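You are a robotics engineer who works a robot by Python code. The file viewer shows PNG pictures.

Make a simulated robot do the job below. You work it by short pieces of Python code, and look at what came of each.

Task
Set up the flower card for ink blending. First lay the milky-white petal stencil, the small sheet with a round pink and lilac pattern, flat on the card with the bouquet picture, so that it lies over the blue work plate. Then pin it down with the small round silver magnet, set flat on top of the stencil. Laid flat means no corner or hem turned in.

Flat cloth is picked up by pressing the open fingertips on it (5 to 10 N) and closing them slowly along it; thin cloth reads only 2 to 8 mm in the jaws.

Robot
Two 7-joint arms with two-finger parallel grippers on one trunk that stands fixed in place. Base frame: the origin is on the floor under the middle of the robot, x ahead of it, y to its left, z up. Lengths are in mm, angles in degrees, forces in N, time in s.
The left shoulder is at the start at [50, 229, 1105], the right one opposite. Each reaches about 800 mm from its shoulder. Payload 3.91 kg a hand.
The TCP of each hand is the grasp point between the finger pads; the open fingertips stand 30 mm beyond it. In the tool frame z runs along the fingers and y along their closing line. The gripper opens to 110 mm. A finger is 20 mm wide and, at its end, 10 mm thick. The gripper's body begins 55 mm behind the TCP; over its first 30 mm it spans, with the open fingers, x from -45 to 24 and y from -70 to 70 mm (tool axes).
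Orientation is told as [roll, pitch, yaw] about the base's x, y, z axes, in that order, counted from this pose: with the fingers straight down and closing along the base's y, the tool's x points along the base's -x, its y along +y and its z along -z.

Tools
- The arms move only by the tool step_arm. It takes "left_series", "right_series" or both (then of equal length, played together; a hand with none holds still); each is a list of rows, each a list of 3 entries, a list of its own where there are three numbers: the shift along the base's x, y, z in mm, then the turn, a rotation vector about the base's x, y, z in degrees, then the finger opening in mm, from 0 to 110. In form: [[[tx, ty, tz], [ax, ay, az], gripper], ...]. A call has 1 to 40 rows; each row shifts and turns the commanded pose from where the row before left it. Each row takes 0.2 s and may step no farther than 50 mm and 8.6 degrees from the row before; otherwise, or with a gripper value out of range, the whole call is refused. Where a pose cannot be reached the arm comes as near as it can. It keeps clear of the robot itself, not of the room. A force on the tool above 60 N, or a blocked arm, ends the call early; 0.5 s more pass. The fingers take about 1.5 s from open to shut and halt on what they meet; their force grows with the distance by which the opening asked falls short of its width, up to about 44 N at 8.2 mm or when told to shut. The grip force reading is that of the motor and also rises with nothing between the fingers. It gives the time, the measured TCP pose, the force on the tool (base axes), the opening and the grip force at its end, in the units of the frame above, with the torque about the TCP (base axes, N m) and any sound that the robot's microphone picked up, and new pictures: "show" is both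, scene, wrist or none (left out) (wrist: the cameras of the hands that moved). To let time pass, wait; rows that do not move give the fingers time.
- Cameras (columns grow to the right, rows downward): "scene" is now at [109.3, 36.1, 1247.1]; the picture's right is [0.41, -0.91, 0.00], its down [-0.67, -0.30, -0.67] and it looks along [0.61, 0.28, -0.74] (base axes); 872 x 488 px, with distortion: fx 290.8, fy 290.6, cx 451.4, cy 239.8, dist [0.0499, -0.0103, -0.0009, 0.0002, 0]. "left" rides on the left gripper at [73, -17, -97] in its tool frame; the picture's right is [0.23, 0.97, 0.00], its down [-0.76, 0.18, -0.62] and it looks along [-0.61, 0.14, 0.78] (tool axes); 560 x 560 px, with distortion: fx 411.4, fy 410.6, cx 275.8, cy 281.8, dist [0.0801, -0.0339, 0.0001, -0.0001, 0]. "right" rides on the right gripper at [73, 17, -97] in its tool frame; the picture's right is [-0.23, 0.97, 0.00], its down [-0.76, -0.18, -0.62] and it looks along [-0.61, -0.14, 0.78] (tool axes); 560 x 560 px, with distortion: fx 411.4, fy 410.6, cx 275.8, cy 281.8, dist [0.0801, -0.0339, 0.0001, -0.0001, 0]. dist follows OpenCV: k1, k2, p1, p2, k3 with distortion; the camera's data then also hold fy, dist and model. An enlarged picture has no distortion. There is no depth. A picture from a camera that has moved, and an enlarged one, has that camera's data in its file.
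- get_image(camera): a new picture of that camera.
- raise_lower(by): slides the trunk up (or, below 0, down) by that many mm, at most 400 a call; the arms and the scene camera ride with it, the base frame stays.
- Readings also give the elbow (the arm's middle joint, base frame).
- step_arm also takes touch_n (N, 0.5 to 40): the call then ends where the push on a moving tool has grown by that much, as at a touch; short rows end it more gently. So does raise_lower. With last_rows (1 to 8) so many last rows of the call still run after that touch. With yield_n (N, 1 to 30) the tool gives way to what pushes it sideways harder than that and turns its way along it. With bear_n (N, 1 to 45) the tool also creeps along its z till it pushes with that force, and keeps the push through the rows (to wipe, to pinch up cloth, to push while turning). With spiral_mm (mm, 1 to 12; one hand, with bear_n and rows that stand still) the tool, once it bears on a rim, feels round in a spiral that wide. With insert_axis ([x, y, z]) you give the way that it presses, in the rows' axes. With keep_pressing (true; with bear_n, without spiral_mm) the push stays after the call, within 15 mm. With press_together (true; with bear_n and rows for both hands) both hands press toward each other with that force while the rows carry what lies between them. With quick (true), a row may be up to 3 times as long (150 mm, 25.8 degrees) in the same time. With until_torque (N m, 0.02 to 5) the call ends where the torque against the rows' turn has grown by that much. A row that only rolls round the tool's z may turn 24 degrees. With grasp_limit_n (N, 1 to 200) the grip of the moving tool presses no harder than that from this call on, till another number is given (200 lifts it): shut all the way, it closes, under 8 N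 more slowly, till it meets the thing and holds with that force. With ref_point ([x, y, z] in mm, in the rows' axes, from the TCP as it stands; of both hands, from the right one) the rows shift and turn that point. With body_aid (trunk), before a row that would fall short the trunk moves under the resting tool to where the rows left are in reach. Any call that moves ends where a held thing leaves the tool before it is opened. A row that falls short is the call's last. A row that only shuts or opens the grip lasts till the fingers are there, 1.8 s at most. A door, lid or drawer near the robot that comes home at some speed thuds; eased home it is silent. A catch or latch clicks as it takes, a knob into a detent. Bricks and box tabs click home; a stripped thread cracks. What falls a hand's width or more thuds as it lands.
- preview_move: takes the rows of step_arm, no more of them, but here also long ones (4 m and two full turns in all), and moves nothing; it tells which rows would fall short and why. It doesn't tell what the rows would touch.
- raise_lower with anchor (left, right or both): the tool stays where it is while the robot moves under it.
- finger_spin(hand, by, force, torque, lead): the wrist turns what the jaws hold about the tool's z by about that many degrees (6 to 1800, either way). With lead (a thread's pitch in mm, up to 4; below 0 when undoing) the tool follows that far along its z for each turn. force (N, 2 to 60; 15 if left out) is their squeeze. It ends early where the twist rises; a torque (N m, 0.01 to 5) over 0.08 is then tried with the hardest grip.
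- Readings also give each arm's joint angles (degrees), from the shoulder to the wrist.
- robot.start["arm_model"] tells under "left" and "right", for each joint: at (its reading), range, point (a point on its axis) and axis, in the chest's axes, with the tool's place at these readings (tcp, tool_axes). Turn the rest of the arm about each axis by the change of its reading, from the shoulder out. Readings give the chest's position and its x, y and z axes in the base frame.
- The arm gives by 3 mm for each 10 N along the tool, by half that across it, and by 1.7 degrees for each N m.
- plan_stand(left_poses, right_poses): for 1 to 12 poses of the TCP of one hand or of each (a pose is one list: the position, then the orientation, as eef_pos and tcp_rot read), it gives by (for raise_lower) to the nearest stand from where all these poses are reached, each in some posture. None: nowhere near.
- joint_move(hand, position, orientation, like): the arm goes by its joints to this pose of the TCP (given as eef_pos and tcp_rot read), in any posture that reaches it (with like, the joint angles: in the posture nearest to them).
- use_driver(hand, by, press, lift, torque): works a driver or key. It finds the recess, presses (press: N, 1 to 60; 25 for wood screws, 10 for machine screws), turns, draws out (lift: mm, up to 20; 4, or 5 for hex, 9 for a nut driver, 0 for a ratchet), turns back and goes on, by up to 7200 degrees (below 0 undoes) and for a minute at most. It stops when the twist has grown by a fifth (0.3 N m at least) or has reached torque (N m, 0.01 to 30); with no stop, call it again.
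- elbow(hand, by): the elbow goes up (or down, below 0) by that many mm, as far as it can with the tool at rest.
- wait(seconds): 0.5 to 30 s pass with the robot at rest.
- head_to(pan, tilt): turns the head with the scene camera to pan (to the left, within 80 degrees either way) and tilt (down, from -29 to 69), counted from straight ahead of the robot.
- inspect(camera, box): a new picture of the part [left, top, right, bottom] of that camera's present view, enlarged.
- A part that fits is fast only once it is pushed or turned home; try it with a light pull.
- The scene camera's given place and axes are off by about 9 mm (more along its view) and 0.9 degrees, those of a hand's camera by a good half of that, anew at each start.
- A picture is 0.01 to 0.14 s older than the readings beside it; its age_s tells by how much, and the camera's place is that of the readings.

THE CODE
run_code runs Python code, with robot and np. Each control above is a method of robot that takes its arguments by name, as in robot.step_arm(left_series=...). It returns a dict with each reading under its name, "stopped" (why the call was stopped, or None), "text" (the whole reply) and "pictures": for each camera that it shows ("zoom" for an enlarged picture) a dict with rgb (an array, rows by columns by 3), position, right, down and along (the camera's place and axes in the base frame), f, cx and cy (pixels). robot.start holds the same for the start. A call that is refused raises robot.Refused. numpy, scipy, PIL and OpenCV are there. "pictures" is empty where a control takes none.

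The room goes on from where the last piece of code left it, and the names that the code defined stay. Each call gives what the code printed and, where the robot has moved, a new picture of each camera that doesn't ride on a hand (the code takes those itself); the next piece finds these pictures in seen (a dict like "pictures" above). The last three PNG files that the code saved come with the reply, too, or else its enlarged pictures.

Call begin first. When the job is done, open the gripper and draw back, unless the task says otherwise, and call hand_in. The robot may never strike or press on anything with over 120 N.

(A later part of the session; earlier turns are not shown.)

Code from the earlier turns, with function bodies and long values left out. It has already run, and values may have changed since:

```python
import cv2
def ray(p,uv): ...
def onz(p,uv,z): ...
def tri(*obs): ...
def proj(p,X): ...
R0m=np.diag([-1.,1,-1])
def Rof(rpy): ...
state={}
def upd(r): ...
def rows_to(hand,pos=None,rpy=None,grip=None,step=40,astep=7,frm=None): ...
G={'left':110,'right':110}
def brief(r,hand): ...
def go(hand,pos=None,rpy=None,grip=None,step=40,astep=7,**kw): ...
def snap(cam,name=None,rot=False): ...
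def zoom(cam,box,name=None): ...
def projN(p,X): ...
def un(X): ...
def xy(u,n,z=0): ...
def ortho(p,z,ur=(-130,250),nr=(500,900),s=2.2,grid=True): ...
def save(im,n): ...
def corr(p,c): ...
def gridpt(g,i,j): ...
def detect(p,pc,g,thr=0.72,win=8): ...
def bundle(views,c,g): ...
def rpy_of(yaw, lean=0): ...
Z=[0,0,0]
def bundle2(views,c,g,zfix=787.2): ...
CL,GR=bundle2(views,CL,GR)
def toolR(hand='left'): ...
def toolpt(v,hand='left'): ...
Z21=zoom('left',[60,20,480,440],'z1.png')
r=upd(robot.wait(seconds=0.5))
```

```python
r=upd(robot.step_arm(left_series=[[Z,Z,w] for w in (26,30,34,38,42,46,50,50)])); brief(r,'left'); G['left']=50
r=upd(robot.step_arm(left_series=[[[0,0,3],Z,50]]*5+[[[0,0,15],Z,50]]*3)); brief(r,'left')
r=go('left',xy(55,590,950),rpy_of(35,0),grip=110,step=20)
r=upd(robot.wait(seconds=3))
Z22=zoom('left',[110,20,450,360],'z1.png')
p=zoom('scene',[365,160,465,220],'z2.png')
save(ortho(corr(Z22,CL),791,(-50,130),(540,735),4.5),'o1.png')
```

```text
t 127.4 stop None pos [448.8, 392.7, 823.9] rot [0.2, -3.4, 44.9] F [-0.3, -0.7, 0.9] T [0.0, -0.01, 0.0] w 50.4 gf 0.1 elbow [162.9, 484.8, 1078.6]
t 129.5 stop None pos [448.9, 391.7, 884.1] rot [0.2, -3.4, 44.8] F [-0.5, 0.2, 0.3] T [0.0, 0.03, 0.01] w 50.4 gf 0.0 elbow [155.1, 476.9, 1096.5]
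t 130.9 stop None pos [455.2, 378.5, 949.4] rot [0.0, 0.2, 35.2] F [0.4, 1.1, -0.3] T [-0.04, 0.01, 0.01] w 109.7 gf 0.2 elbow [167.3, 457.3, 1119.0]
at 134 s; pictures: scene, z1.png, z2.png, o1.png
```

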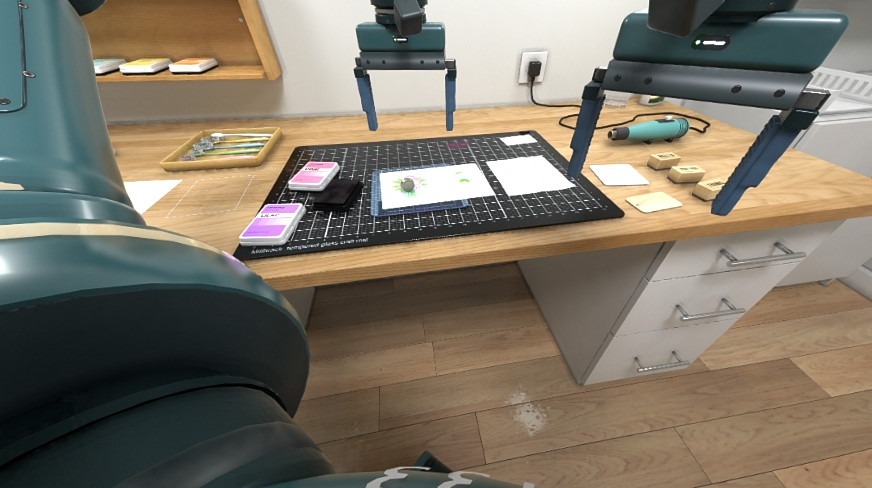

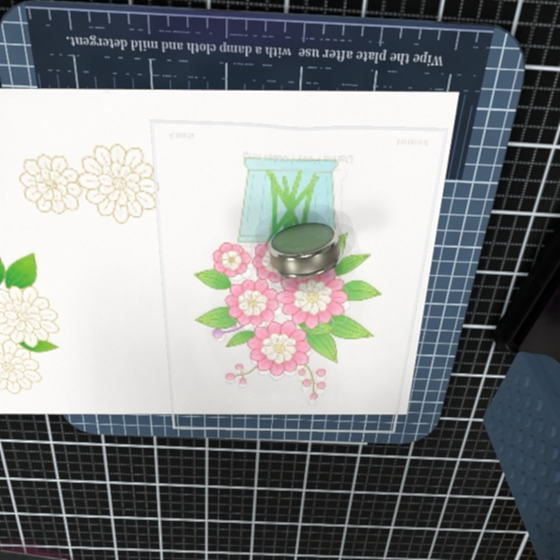

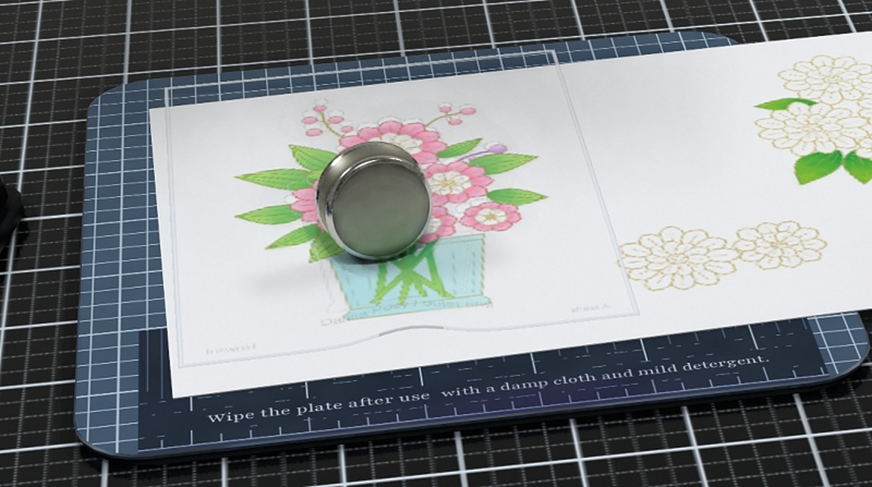

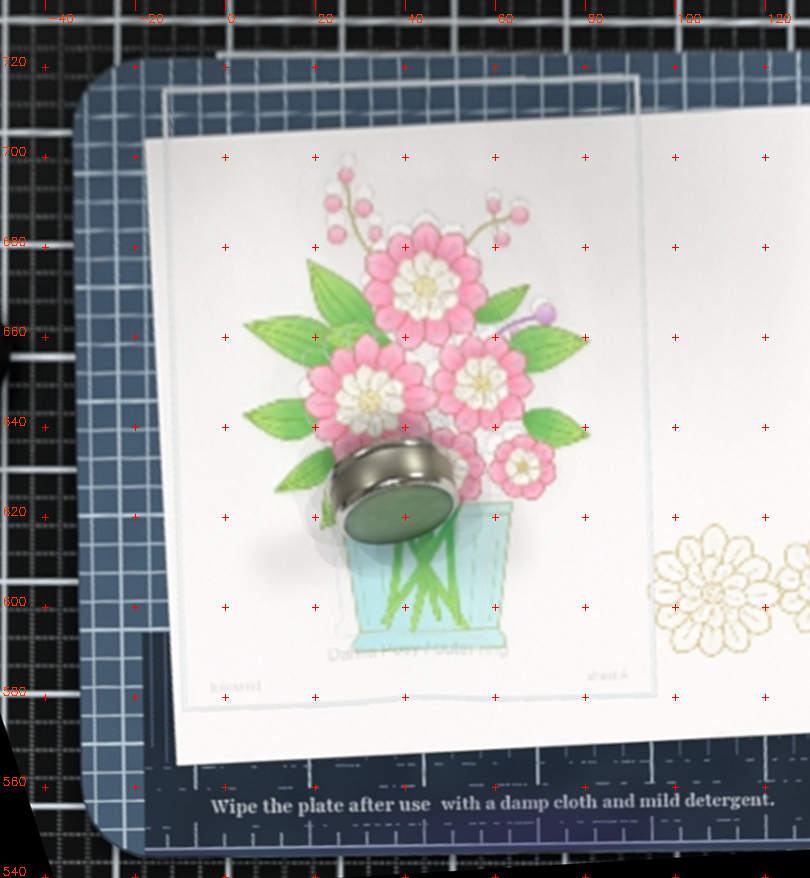

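```python
print(r['text'][-600:])
ims=[]
for k in range(4):
    r=upd(robot.wait(seconds=0.5))
    p=zoom('scene',[385,168,435,203]); ims.append(cv2.resize(p['rgb'],(436,305)))
    print(r['t'],[l for l in r['text'].split('\n') if 'sound' in l or 'hear' in l])
save(np.vstack([np.hstack(ims[:2]),np.hstack(ims[2:])]),'z1.png')
q=proj(corr(snap('left'),CL),xy(38,618,803)); print(q)
Z23=zoom('left',[q[0]-45,q[1]-45,q[0]+45,q[1]+45],'z2.png')
```

```text
0.0
left_joint angles: [-29.8, 130.3, 36.1, 85.2, 124.2, -92.3, 53.6]
left_elbow: [167.3, 457.3, 1119.0]
right_eef_pos: [413.9, 50.8, 969.0]
right_tcp_rot: [0.1, 0.0, 0.0]
right_force: [-0.2, 0.2, 0.3]
right_mean force: [-0.06, 0.09, -0.09]
right_ft_torque: [-0.03, 0.03, -0.01]
right_width: 110.0
right_finger_force: 0.0
right_joint angles: [112.6, 2.9, -78.8, 75.8, -70.3, 106.5, -102.0]
right_elbow: [336.9, -224.8, 1066.3]
trunk travel left (down, up): [-164.0, 339.0]
chest position: [0.3, -1.3, 944.6]
chest axes: [[1.0, 0.0, 0.0], [0.0, 1.0, 0.0], [0.0, 0.0, 1.0]]
head pan, tilt: [35.0, 40.1]
134.4 []
134.9 []
135.4 []
135.9 []
[295.2 171.3]
at 136 s; pictures: scene, z1.png, z2.png
```

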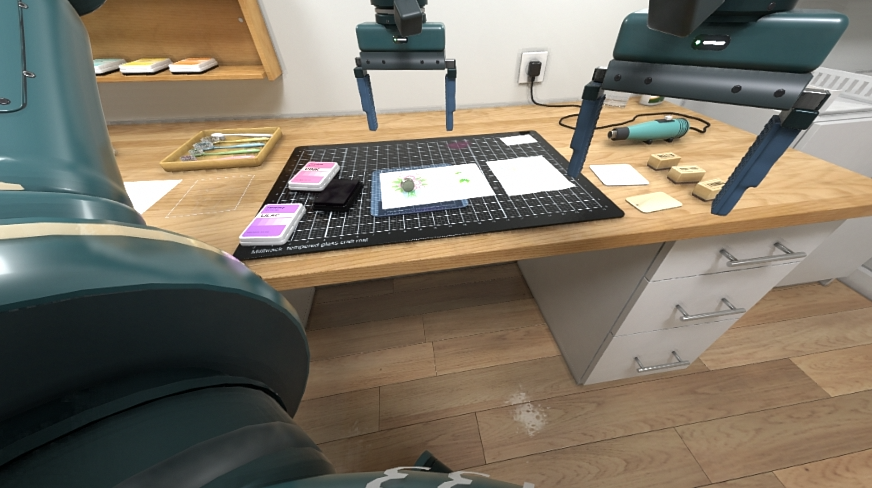

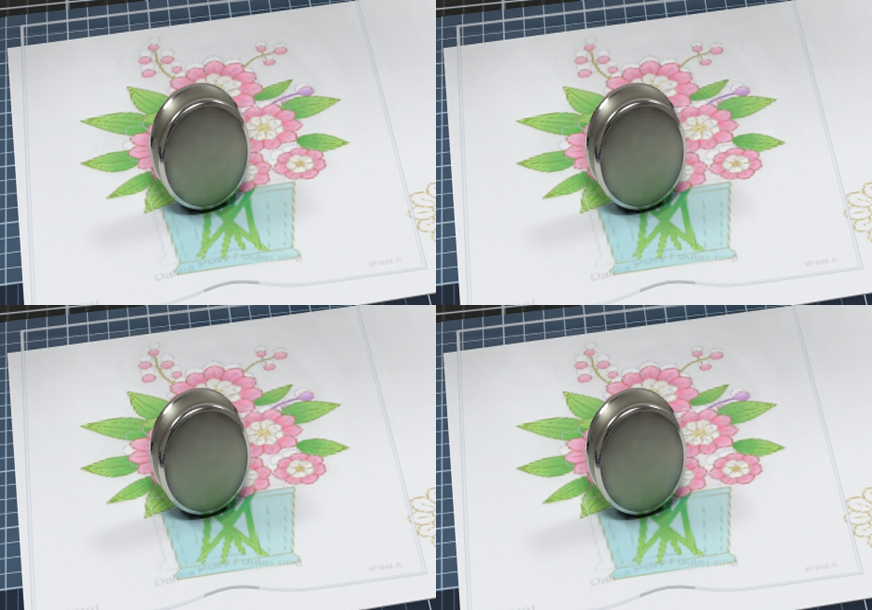

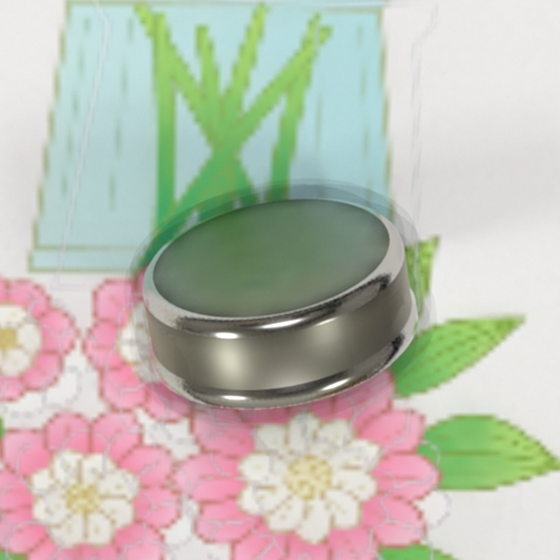

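```python
Zc=corr(Z23,CL)
pts=np.array([un(onz(Zc,q,804)) for q in [(272,258),(152,290),(391,228)]]); print(pts)
d=pts[1]-pts[2]; ang=np.degrees(np.arctan2(d[1],d[0])); print(ang,np.linalg.norm(d))
def draw_cyl(p,c,axis,R=12.7,H=10):
    im=p['rgb'].copy(); axis=axis/np.linalg.norm(axis)
    a=np.cross(axis,[0,0,1.]) if abs(axis[2])<.9 else np.array([1.,0,0]); a/=np.linalg.norm(a); b=np.cross(axis,a)
    t=np.linspace(0,2*np.pi,60)
    for s,col in((-1,(255,0,0)),(1,(0,0,255))):
        X=c+s*H/2*axis+R*(np.cos(t)[:,None]*a+np.sin(t)[:,None]*b); x,y=projN(p,X)
        cv2.polylines(im,[np.stack([x,y],1).round().astype('i4')],True,col,1)
    return im
a_=np.radians(ang); axn=np.array([-np.sin(a_),np.cos(a_)])
cm=pts[0][:2]+5*axn; print(cm)
save(draw_cyl(Zc,xy(cm[0],cm[1],804),xy(axn[0],axn[1])),'z2.png')
```

```text
[[ 39.2 615.3 804. ]
 [ 50.9 619.4 804. ]
 [ 27.7 611.6 804. ]]
18.543070077052356 24.472900492451707
[ 37.6 620.1]
at 136 s; pictures: z2.png
```

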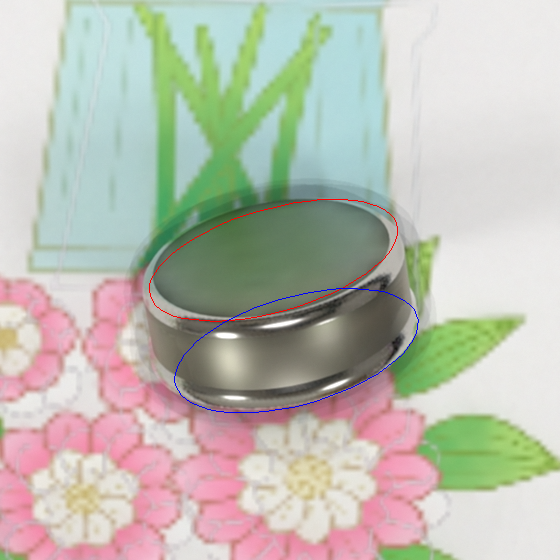

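```python
def zt(rpy): return (Rof(rpy).as_matrix()@R0m)[:,2]
RG=rpy_of(62,-25); C=xy(37.5,620,804.5)
TG=C-25*zt(RG)
print(un(TG),robot.preview_move(left_series=rows_to('left',TG,RG))['text'])
r=go('left',TG+np.array([0,0,70]),RG,grip=48,step=15,astep=5)
r=go('left',TG+np.array([0,0,30]),RG,step=8); print(un(r['left_eef_pos']),r['left_joint angles'])
p=zoom('left',[130,100,410,380],'z1.png')
print(proj(corr(p,CL),C))
p=zoom('scene',[365,150,465,210],'z2.png')
```

```text
[ 34.4 630.1 827.2] every row is in reach
t 138.0 stop None pos [469.6, 421.3, 898.0] rot [0.0, 25.2, 61.8] F [-0.2, -0.3, -0.2] T [0.0, 0.02, 0.0] w 70.3 gf 0.1 elbow [210.6, 461.6, 1072.5]
t 140.1 stop None pos [470.5, 420.3, 857.4] rot [-0.1, 24.9, 62.2] F [1.2, 0.2, -0.5] T [0.03, -0.01, -0.02] w 47.8 gf 0.1 elbow [211.7, 464.4, 1061.2]
[ 35.5 629.9 857.4] [-49.0, 127.4, 34.0, 65.4, 142.2, -94.4, 60.2]
[269.2 246.2]
at 140 s; pictures: scene, z1.png, z2.png
```

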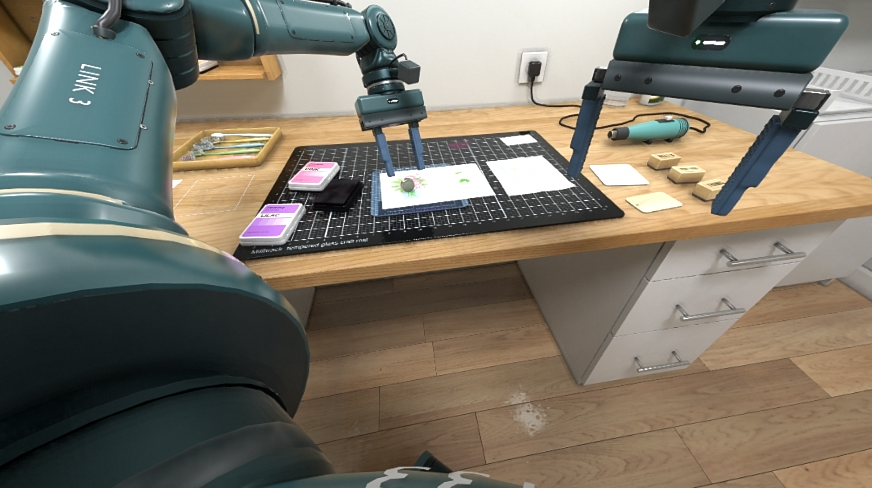

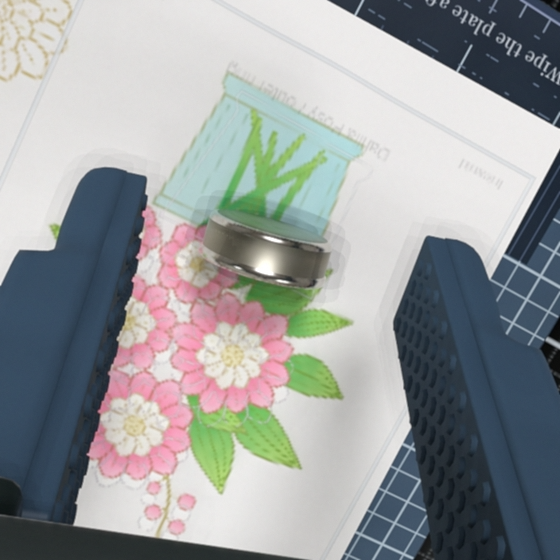

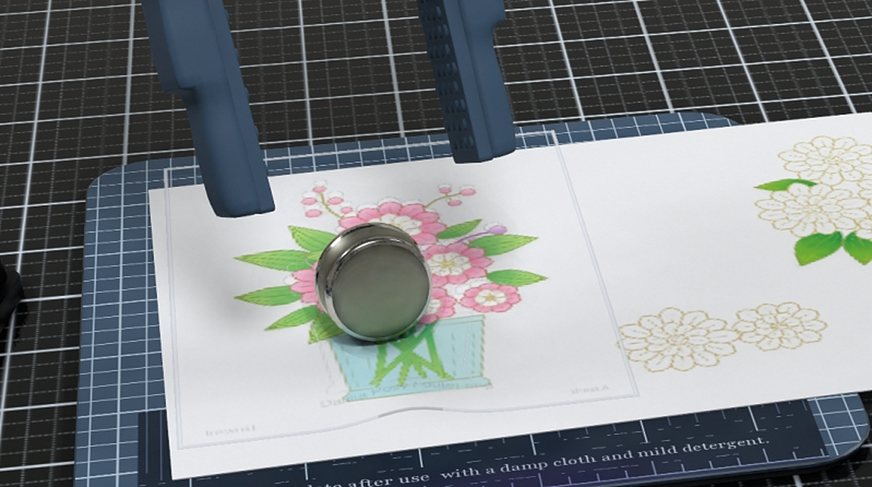

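```python
def snd(r): 
    s=[l for l in r['text'].split('\n') if any(w in l.lower() for w in('sound','hear','thud','click','microph'))]
    if s: print('SOUND',s)
def meanF(sec=1.5):
    r=upd(robot.wait(seconds=sec)); snd(r); return np.array(r['left_mean force'])
r=upd(robot.step_arm(left_series=[[[0,0,-4],Z,48]]*5+[[Z,Z,48]]*2)); print(un(r['left_eef_pos']))
F0=meanF(2); print('empty',F0.round(2).tolist())
dz=TG[2]-state['left_eef_pos'][2]
r=upd(robot.step_arm(left_series=[[[0,0,dz/8],Z,48]]*8+[[Z,Z,48]]*2,touch_n=3)); brief(r,'left'); print(un(r['left_eef_pos']))
p=zoom('left',[150,120,390,360],'z1.png')
r=upd(robot.step_arm(left_series=[[Z,Z,w] for w in (43,38,34,31,28,25,21,15,15)],grasp_limit_n=18)); brief(r,'left'); snd(r); G['left']=15
p=zoom('left',[150,120,390,360],'z2.png')
p=zoom('scene',[365,150,465,210],'z3.png')
```

```text
[ 34.2 630.3 836.5]
empty [-0.05, 0.06, 0.17]
t 145.8 stop None pos [471.3, 422.0, 828.0] rot [-0.1, 24.9, 62.1] F [-0.4, 0.4, -0.3] T [0.01, 0.02, 0.02] w 47.8 gf 0.1 elbow [210.1, 472.0, 1051.7]
[ 34.9 631.7 828. ]
t 148.2 stop None pos [471.6, 421.5, 828.1] rot [-0.1, 24.8, 62.1] F [0.1, 0.2, -0.7] T [-0.04, 0.0, -0.03] w 25.9 gf 15.3 elbow [210.1, 472.0, 1051.7]
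at 148 s; pictures: scene, z1.png, z2.png, z3.png
```

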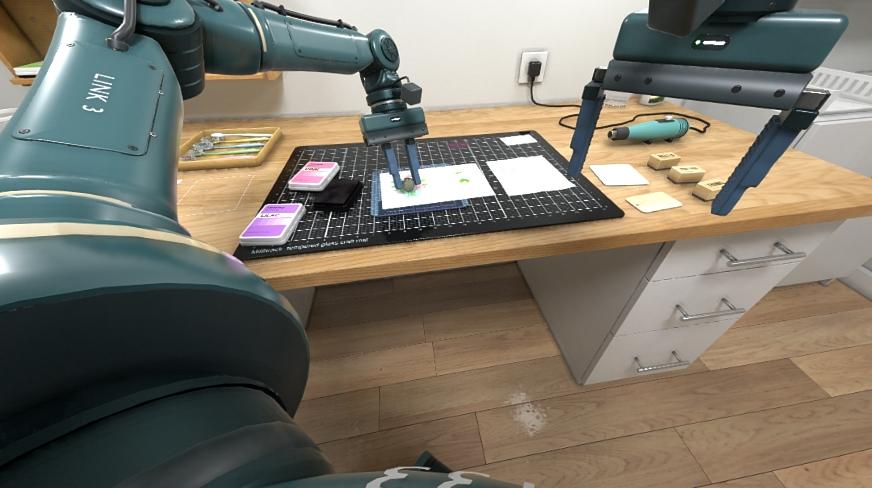

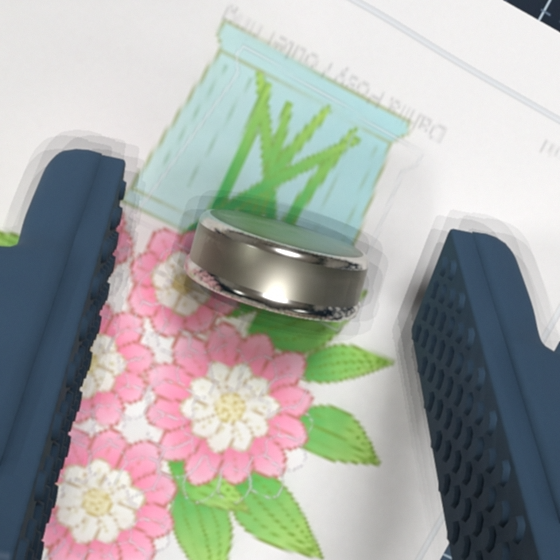

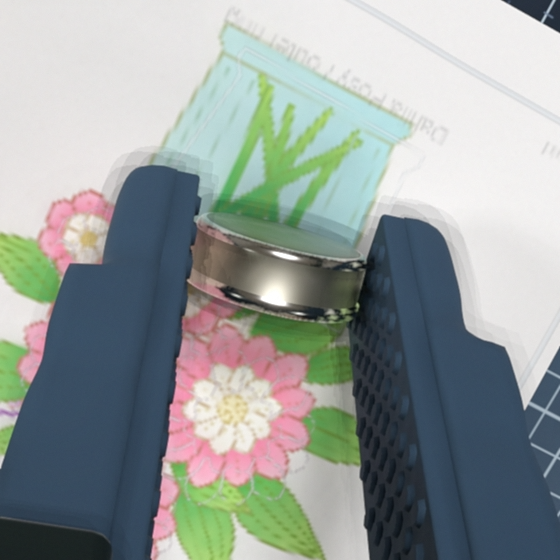

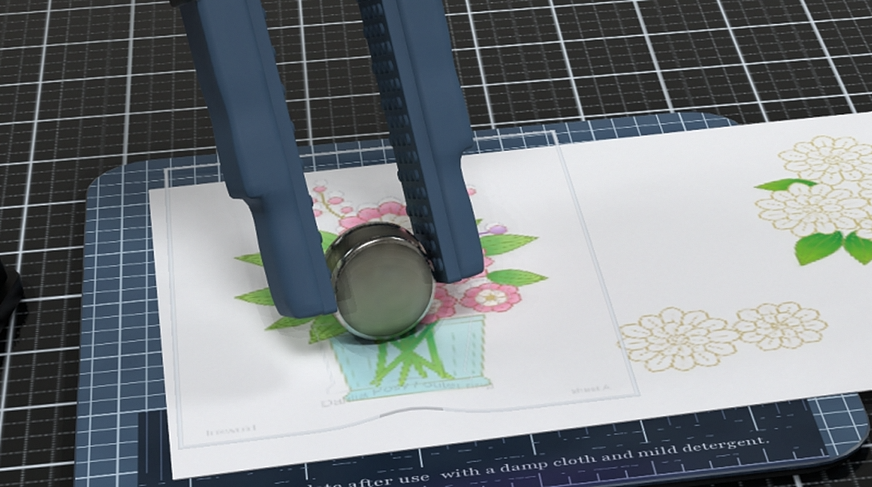

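```python
print(state['left_eef_pos'][2],meanF(1.5).round(2).tolist())
for dz in (1,1,1,2,4,10):
    r=upd(robot.step_arm(left_series=[[[0,0,dz/2],Z,15]]*2)); snd(r)
    F=meanF(1.5); print(state['left_eef_pos'][2],F.round(2).tolist())
r=upd(robot.step_arm(left_series=[[[0,0,8],Z,15]]*4)); F=meanF(2); print(state['left_eef_pos'][2],F.round(2).tolist())
p=zoom('left',[150,120,390,360],'z2.png')
p=zoom('scene',[365,150,465,220],'z3.png')
```

```text
828.1 [-0.22, -0.12, -0.04]
828.1 [-0.07, 0.2, 0.08]
829.7 [-0.1, -0.01, 0.06]
829.7 [-0.16, 0.08, 0.06]
831.9 [0.0, -0.11, -0.3]
837.1 [0.13, 0.17, -0.38]
845.6 [-0.04, -0.24, -0.21]
845.7 [-0.01, -0.17, 0.07]
at 165 s; pictures: scene, z2.png, z3.png
```

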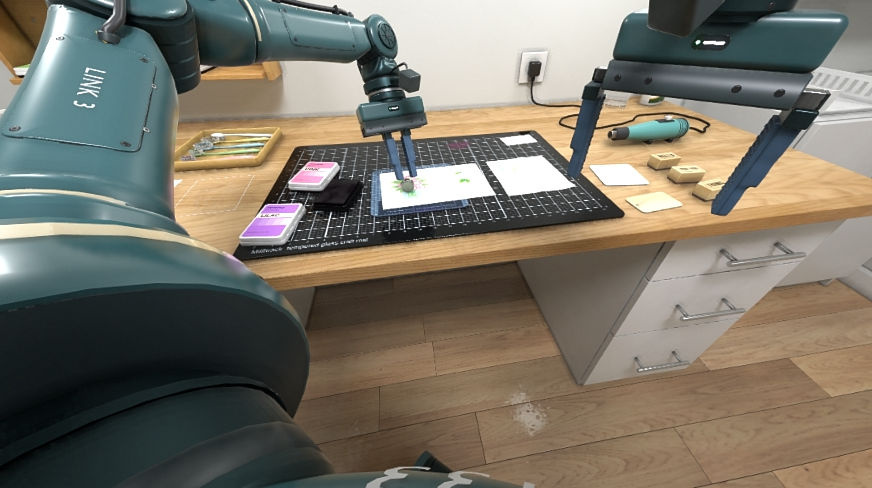

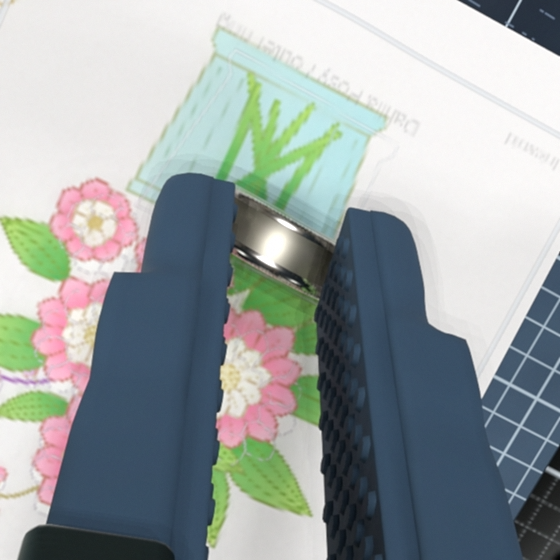

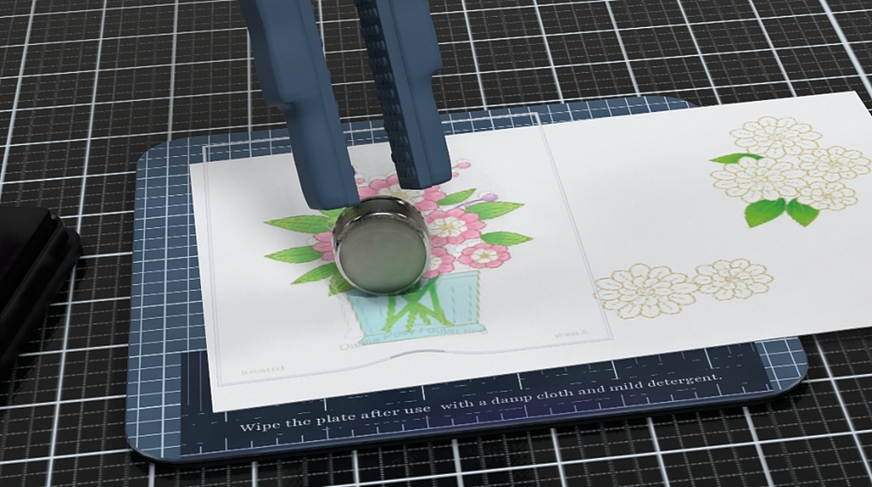

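```python
print(r['stopped'],state['left_width'])
r=upd(robot.step_arm(left_series=[[[0,0,4],Z,15]]*3)); brief(r,'left')
r=upd(robot.step_arm(left_series=[[Z,Z,50]])); G['left']=50
r=go('left',xy(38,615,870),rpy_of(50,-12),step=8,astep=4)
Lk=snap('left'); q=proj(corr(Lk,CL),xy(38,620,804)); print(q)
Z24=zoom('left',[q[0]-60,q[1]-60,q[0]+60,q[1]+60],'z2.png')
save(ortho(corr(Z24,CL),804.3,(10,70),(590,650),10),'o1.png')
p=zoom('scene',[365,150,465,220],'z3.png')
```

```text
stopped in row 2 (left hand): the held thing left the tool; the commanded pose is now the measured one 15.4
t 166.2 stop None pos [470.9, 421.9, 858.4] rot [-0.2, 24.9, 62.2] F [-0.4, -0.7, -0.2] T [-0.03, -0.02, 0.0] w 15.4 gf 0.1 elbow [206.2, 468.2, 1061.8]
t 168.7 stop None pos [459.8, 408.6, 869.2] rot [0.1, 12.1, 49.9] F [0.5, 0.2, -1.1] T [0.0, 0.03, -0.02] w 50.4 gf 0.1 elbow [188.3, 467.8, 1083.8]
[261.  226.9]
at 169 s; pictures: scene, z2.png, o1.png, z3.png
```

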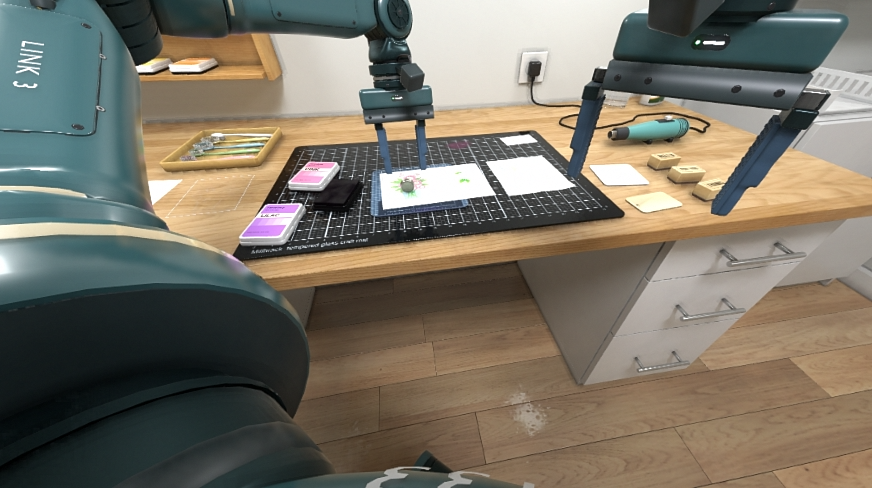

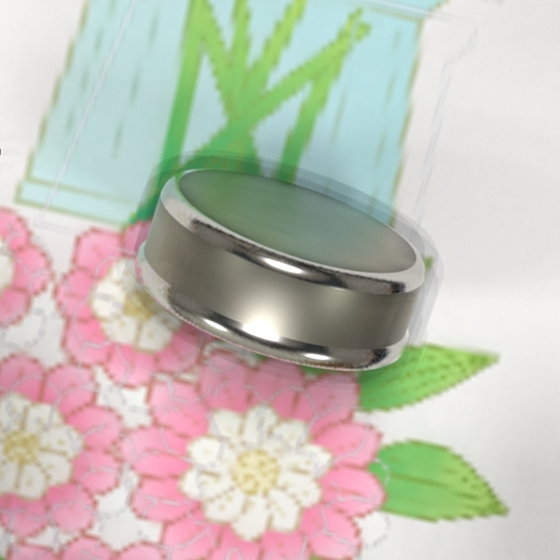

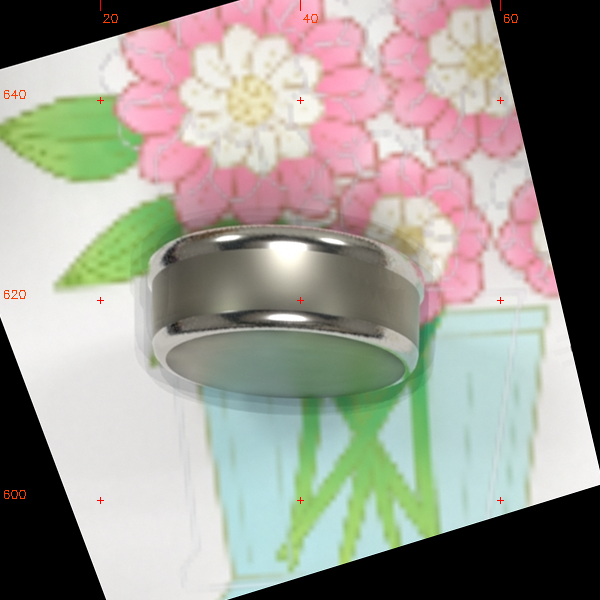

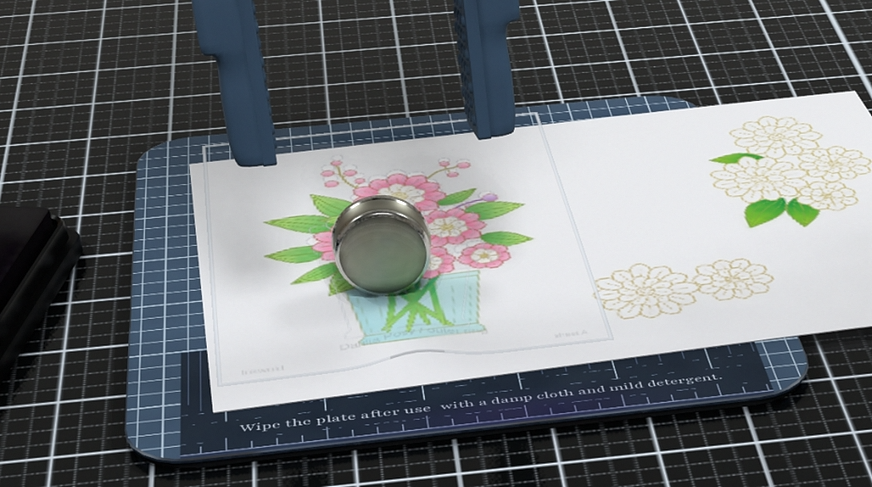

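```python
RG=rpy_of(45,-12)
r=go('left',xy(38,623,845),RG,step=5); print(un(r['left_eef_pos']))
e=xy(38,623,0)-np.array(r['left_eef_pos']); e[2]=0
r=upd(robot.step_arm(left_series=[[(e/4*0.7+[0,0,-3]).tolist(),Z,50]]*4+[[Z,Z,50]]*2)); print(un(r['left_eef_pos']))
dz=824.5-r['left_eef_pos'][2]
r=upd(robot.step_arm(left_series=[[[0,0,dz/8],Z,50]]*8+[[Z,Z,50]]*2,touch_n=2.5)); brief(r,'left'); print(un(r['left_eef_pos']))
p=zoom('left',[150,120,390,360],'z1.png')
p=zoom('scene',[375,160,445,210],'z3.png')
```

```text
t 170.3 stop None pos [470.6, 411.3, 845.1] rot [0.1, 12.2, 45.1] F [0.8, -0.5, 1.1] T [0.0, -0.03, -0.01] w 50.4 gf 0.1 elbow [201.2, 468.3, 1076.2]
[ 41.9 623.6 845.1]
[ 38.3 622.  832.7]
t 173.8 stop None pos [466.9, 413.6, 825.9] rot [0.1, 12.2, 45.1] F [0.4, -0.4, -0.8] T [0.03, -0.01, 0.04] w 50.4 gf 0.0 elbow [202.2, 469.5, 1066.5]
[ 37.7 622.6 825.9]
at 174 s; pictures: scene, z1.png, z3.png
```

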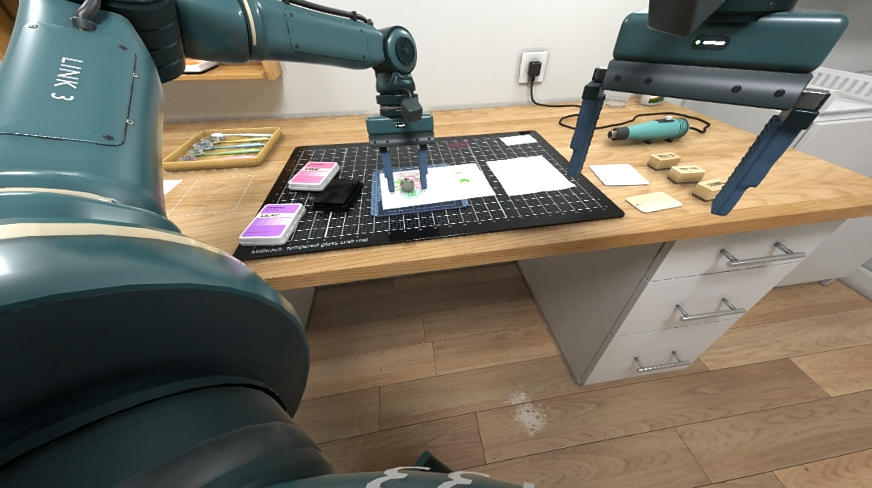

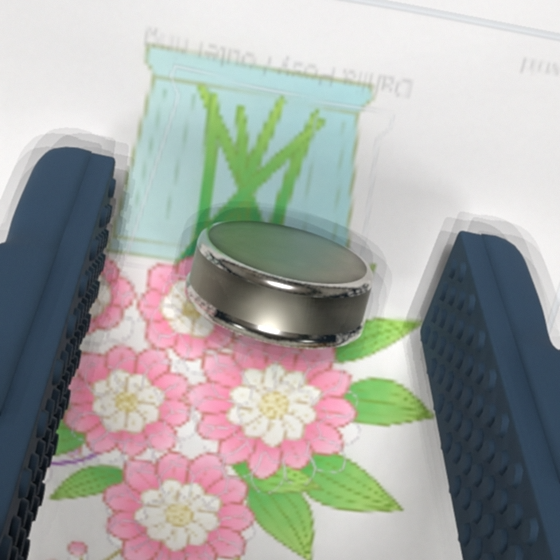

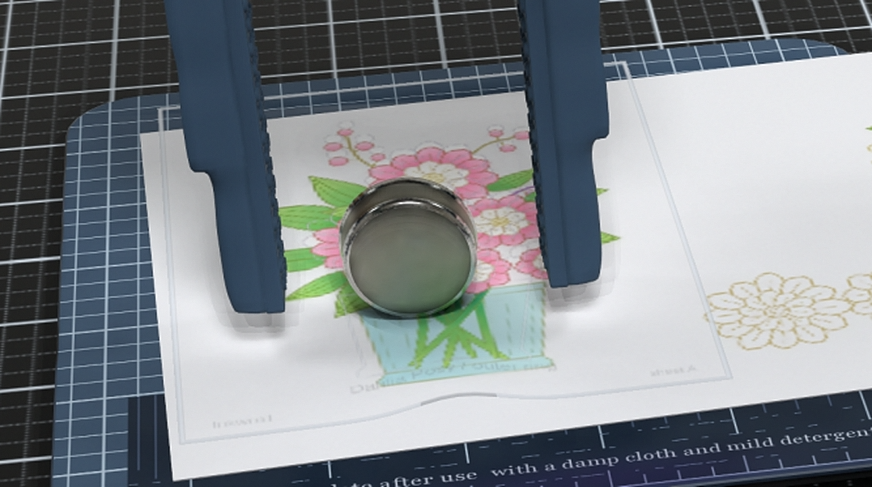

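```python
r=upd(robot.step_arm(left_series=[[[0,0,-1.0],Z,50]]+[[Z,Z,w] for w in (45,40,35,31,28,25,21,15,15)],grasp_limit_n=22)); brief(r,'left'); snd(r); G['left']=15
TZ=r['left_eef_pos'][2]; Cm=xy(38.6,618.8,804.3); Cm_tool=toolR().T@(Cm-np.array(r['left_eef_pos'])); print(Cm_tool)
p=zoom('left',[170,140,370,340],'z1.png')
r=upd(robot.step_arm(left_series=[[[0,0,3],Z,15]]*4)); brief(r,'left'); snd(r)
p=zoom('left',[170,140,370,340],'z2.png')
p=zoom('scene',[375,150,445,210],'z3.png')
```

```text
t 176.1 stop None pos [465.8, 415.1, 825.9] rot [0.1, 12.2, 45.1] F [0.5, -1.3, 0.5] T [0.0, 0.02, -0.01] w 25.7 gf 18.6 elbow [201.0, 471.3, 1064.9]
[-0.6 -2.8 22. ]
t 177.2 stop None pos [466.2, 412.7, 837.8] rot [0.1, 12.2, 45.1] F [0.0, -0.2, 0.8] T [0.01, 0.0, -0.02] w 25.7 gf 18.7 elbow [202.7, 470.9, 1069.4]
at 177 s; pictures: scene, z1.png, z2.png, z3.png
```

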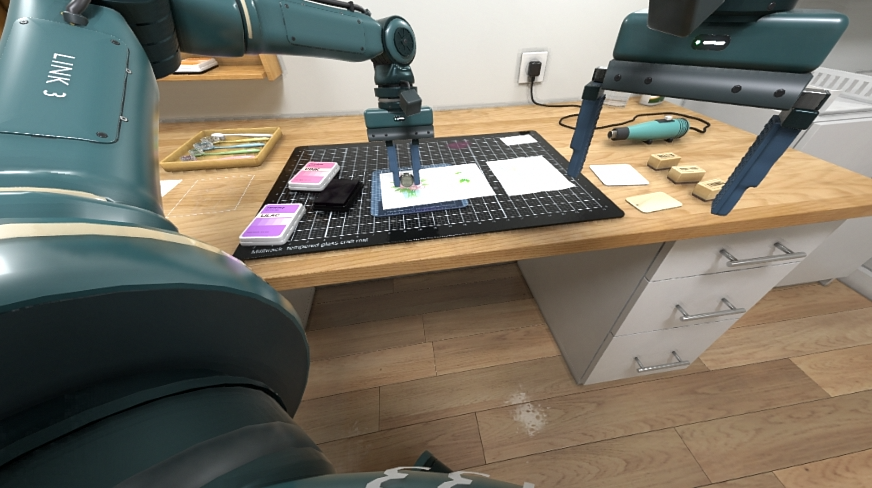

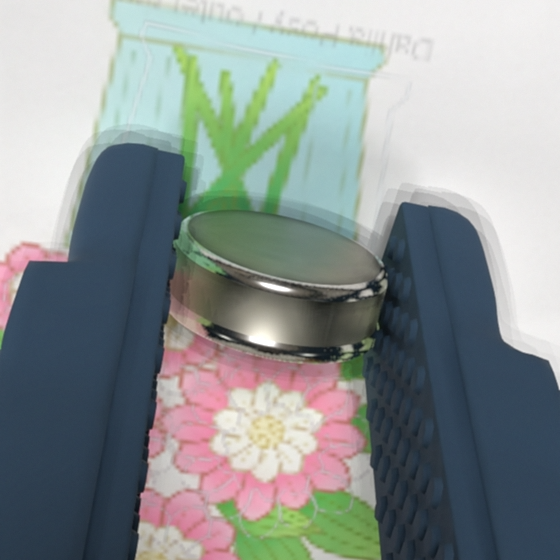

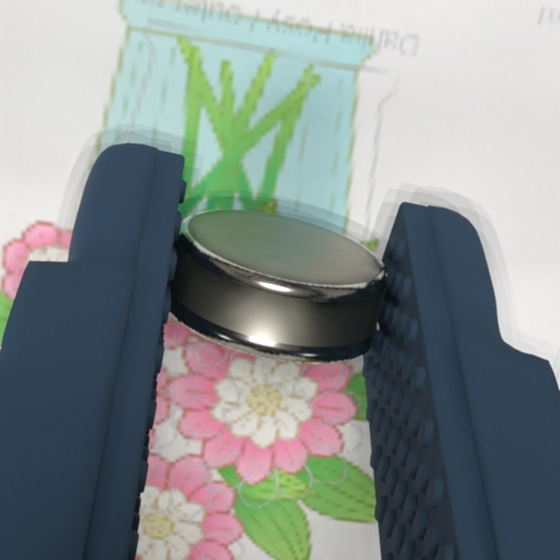

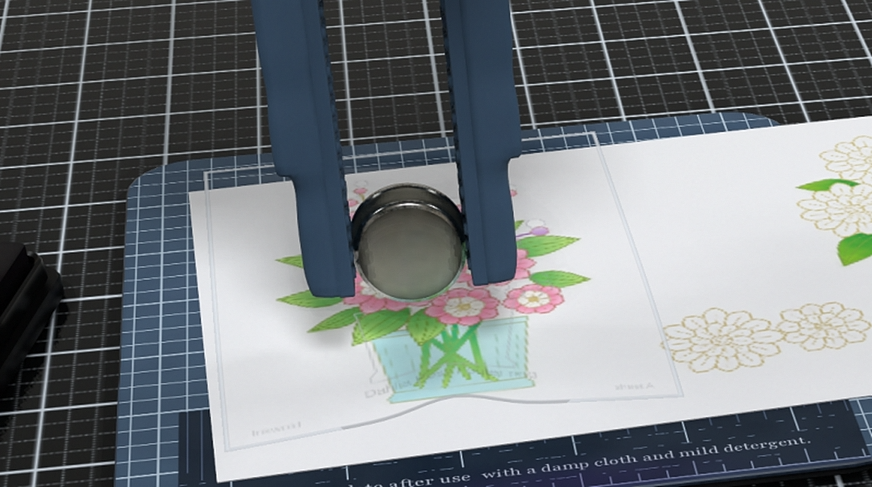

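```python
Cm_tool=np.array([-0.6,0,22.])
def tcp_for(C,rpy,ct): return C-(Rof(rpy).as_matrix()@R0m)@ct
RP=rpy_of(45,36)
T1=tcp_for(xy(-25,785,820),RP,Cm_tool); print(un(T1))
print(robot.preview_move(left_series=rows_to('left',T1,RP,step=10,astep=3))['text'])
r=go('left',xy(30,650,843),rpy_of(45,0),step=10,astep=3); snd(r)
r=go('left',T1,RP,step=10,astep=3); snd(r); print(un(r['left_eef_pos']),r['left_joint angles'])
p=zoom('left',[170,140,370,340],'z2.png')
p=zoom('scene',[330,115,440,190],'z3.png')
```

```text
[-25.  771.6 837.4]
every row is in reach
t 178.7 stop None pos [480.8, 440.6, 841.3] rot [0.0, -0.3, 44.9] F [1.0, -0.2, -0.7] T [0.0, 0.01, 0.02] w 25.7 gf 18.3 elbow [185.3, 475.3, 1077.0]
t 181.9 stop None pos [526.9, 563.3, 834.9] rot [-0.3, -35.8, 45.1] F [-0.2, 0.1, -0.7] T [-0.01, -0.01, -0.02] w 25.7 gf 18.5 elbow [159.7, 493.1, 1065.8]
[-25.7 770.9 834.9] [-35.1, 120.1, 18.9, 85.0, 83.5, -54.0, 65.6]
at 182 s; pictures: scene, z2.png, z3.png
```

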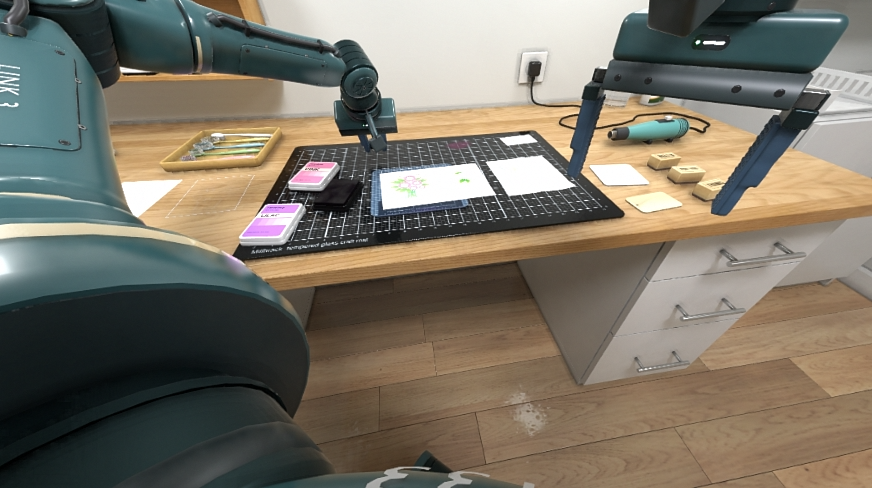

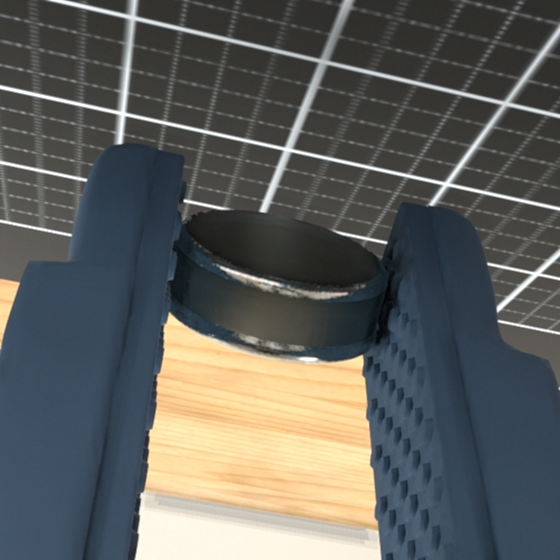

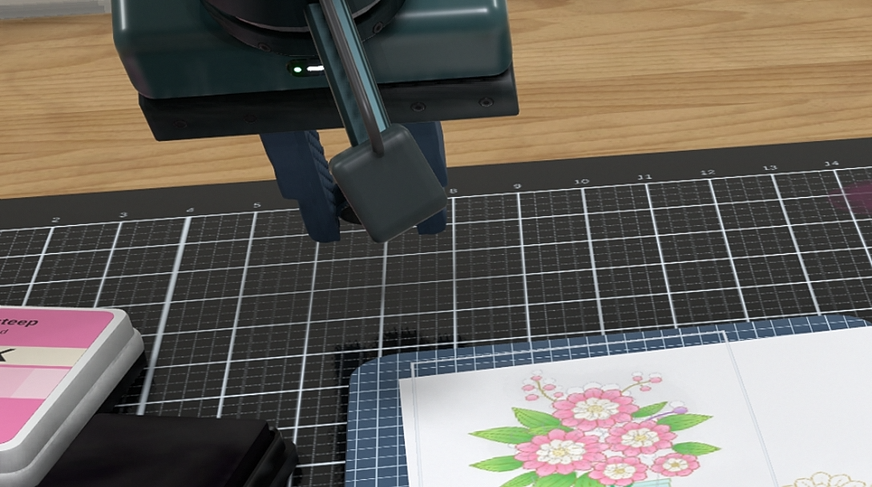

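```python
r=upd(robot.step_arm(left_series=[[[0,0,-3],Z,15]]*4+[[Z,Z,15]])); brief(r,'left')
r=upd(robot.step_arm(left_series=[[[0,0,-0.7],Z,15]]*16,touch_n=2.5)); brief(r,'left'); snd(r)
p=zoom('left',[170,140,370,340],'z1.png')
r=upd(robot.step_arm(left_series=[[Z,Z,w] for w in (24,28,31,34,37,40,40,40)])); brief(r,'left'); snd(r); G['left']=40
p=zoom('left',[150,120,390,360],'z2.png')
```

```text
t 183.0 stop None pos [528.9, 563.6, 824.8] rot [-0.3, -35.7, 45.1] F [-0.4, 0.4, -0.1] T [-0.03, -0.01, -0.01] w 25.7 gf 18.6 elbow [160.4, 494.1, 1061.1]
t 186.6 stop stopped in row 16 (left hand): the force on the tool changed by as much as was asked; the commanded pose now lies on the row's line, as far along as the tool got pos [527.9, 562.9, 816.7] rot [-0.3, -35.8, 45.1] F [-0.2, 0.7, 0.1] T [-0.02, 0.02, -0.02] w 25.7 gf 18.7 elbow [162.7, 497.1, 1061.8]
t 188.8 stop None pos [528.7, 562.9, 817.0] rot [-0.4, -35.7, 45.2] F [0.8, -0.3, -0.3] T [-0.02, 0.03, -0.01] w 39.9 gf 0.0 elbow [161.2, 496.0, 1058.6]
at 189 s; pictures: scene, z1.png, z2.png
```

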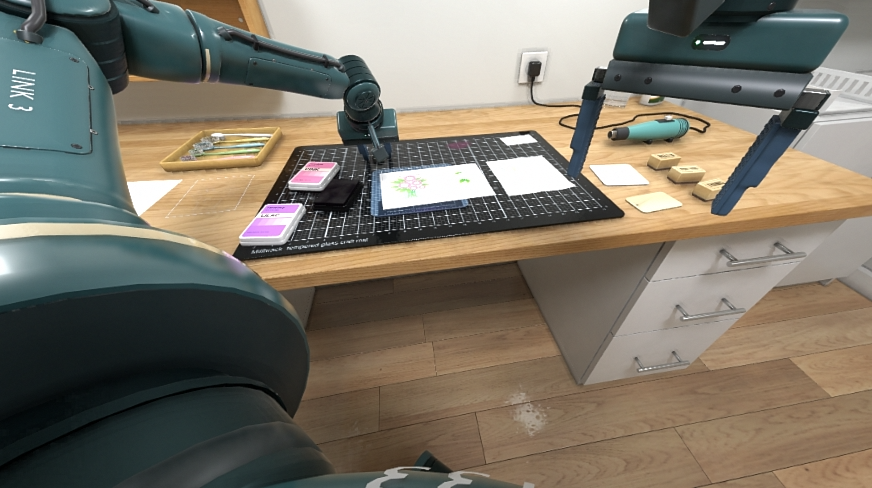

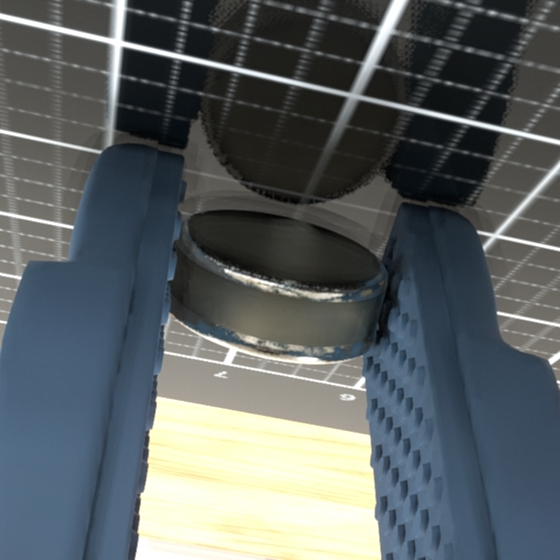

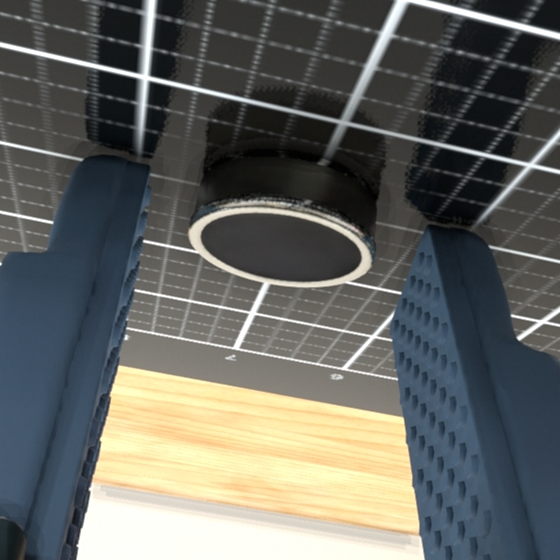

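```python
r=upd(robot.step_arm(left_series=[[[0,0,4],Z,40]]*3+[[[0,0,10],Z,40]]*3)); brief(r,'left')
r=go('left',xy(-25,755,865),rpy_of(45,8),grip=50,step=8,astep=4)
Lk=snap('left'); q=proj(corr(Lk,CL),xy(-25,778,795)); print(q)
Z25=zoom('left',[q[0]-60,q[1]-60,q[0]+60,q[1]+60],'z2.png')
save(ortho(corr(Z25,CL),797,(-55,5),(750,810),10),'o1.png')
p=zoom('scene',[345,140,415,180],'z3.png')
```

```text
t 190.5 stop None pos [526.7, 561.9, 858.3] rot [-0.4, -35.8, 45.1] F [-0.2, -0.5, 0.1] T [-0.01, 0.01, 0.01] w 39.9 gf 0.1 elbow [153.9, 489.7, 1072.0]
t 192.2 stop None pos [516.7, 551.7, 865.8] rot [0.2, -7.9, 44.9] F [-0.6, 0.4, -0.3] T [0.0, 0.02, 0.0] w 50.2 gf 0.0 elbow [208.3, 468.9, 1065.0]
[267.9 201.9]
at 192 s; pictures: scene, z2.png, o1.png, z3.png
```

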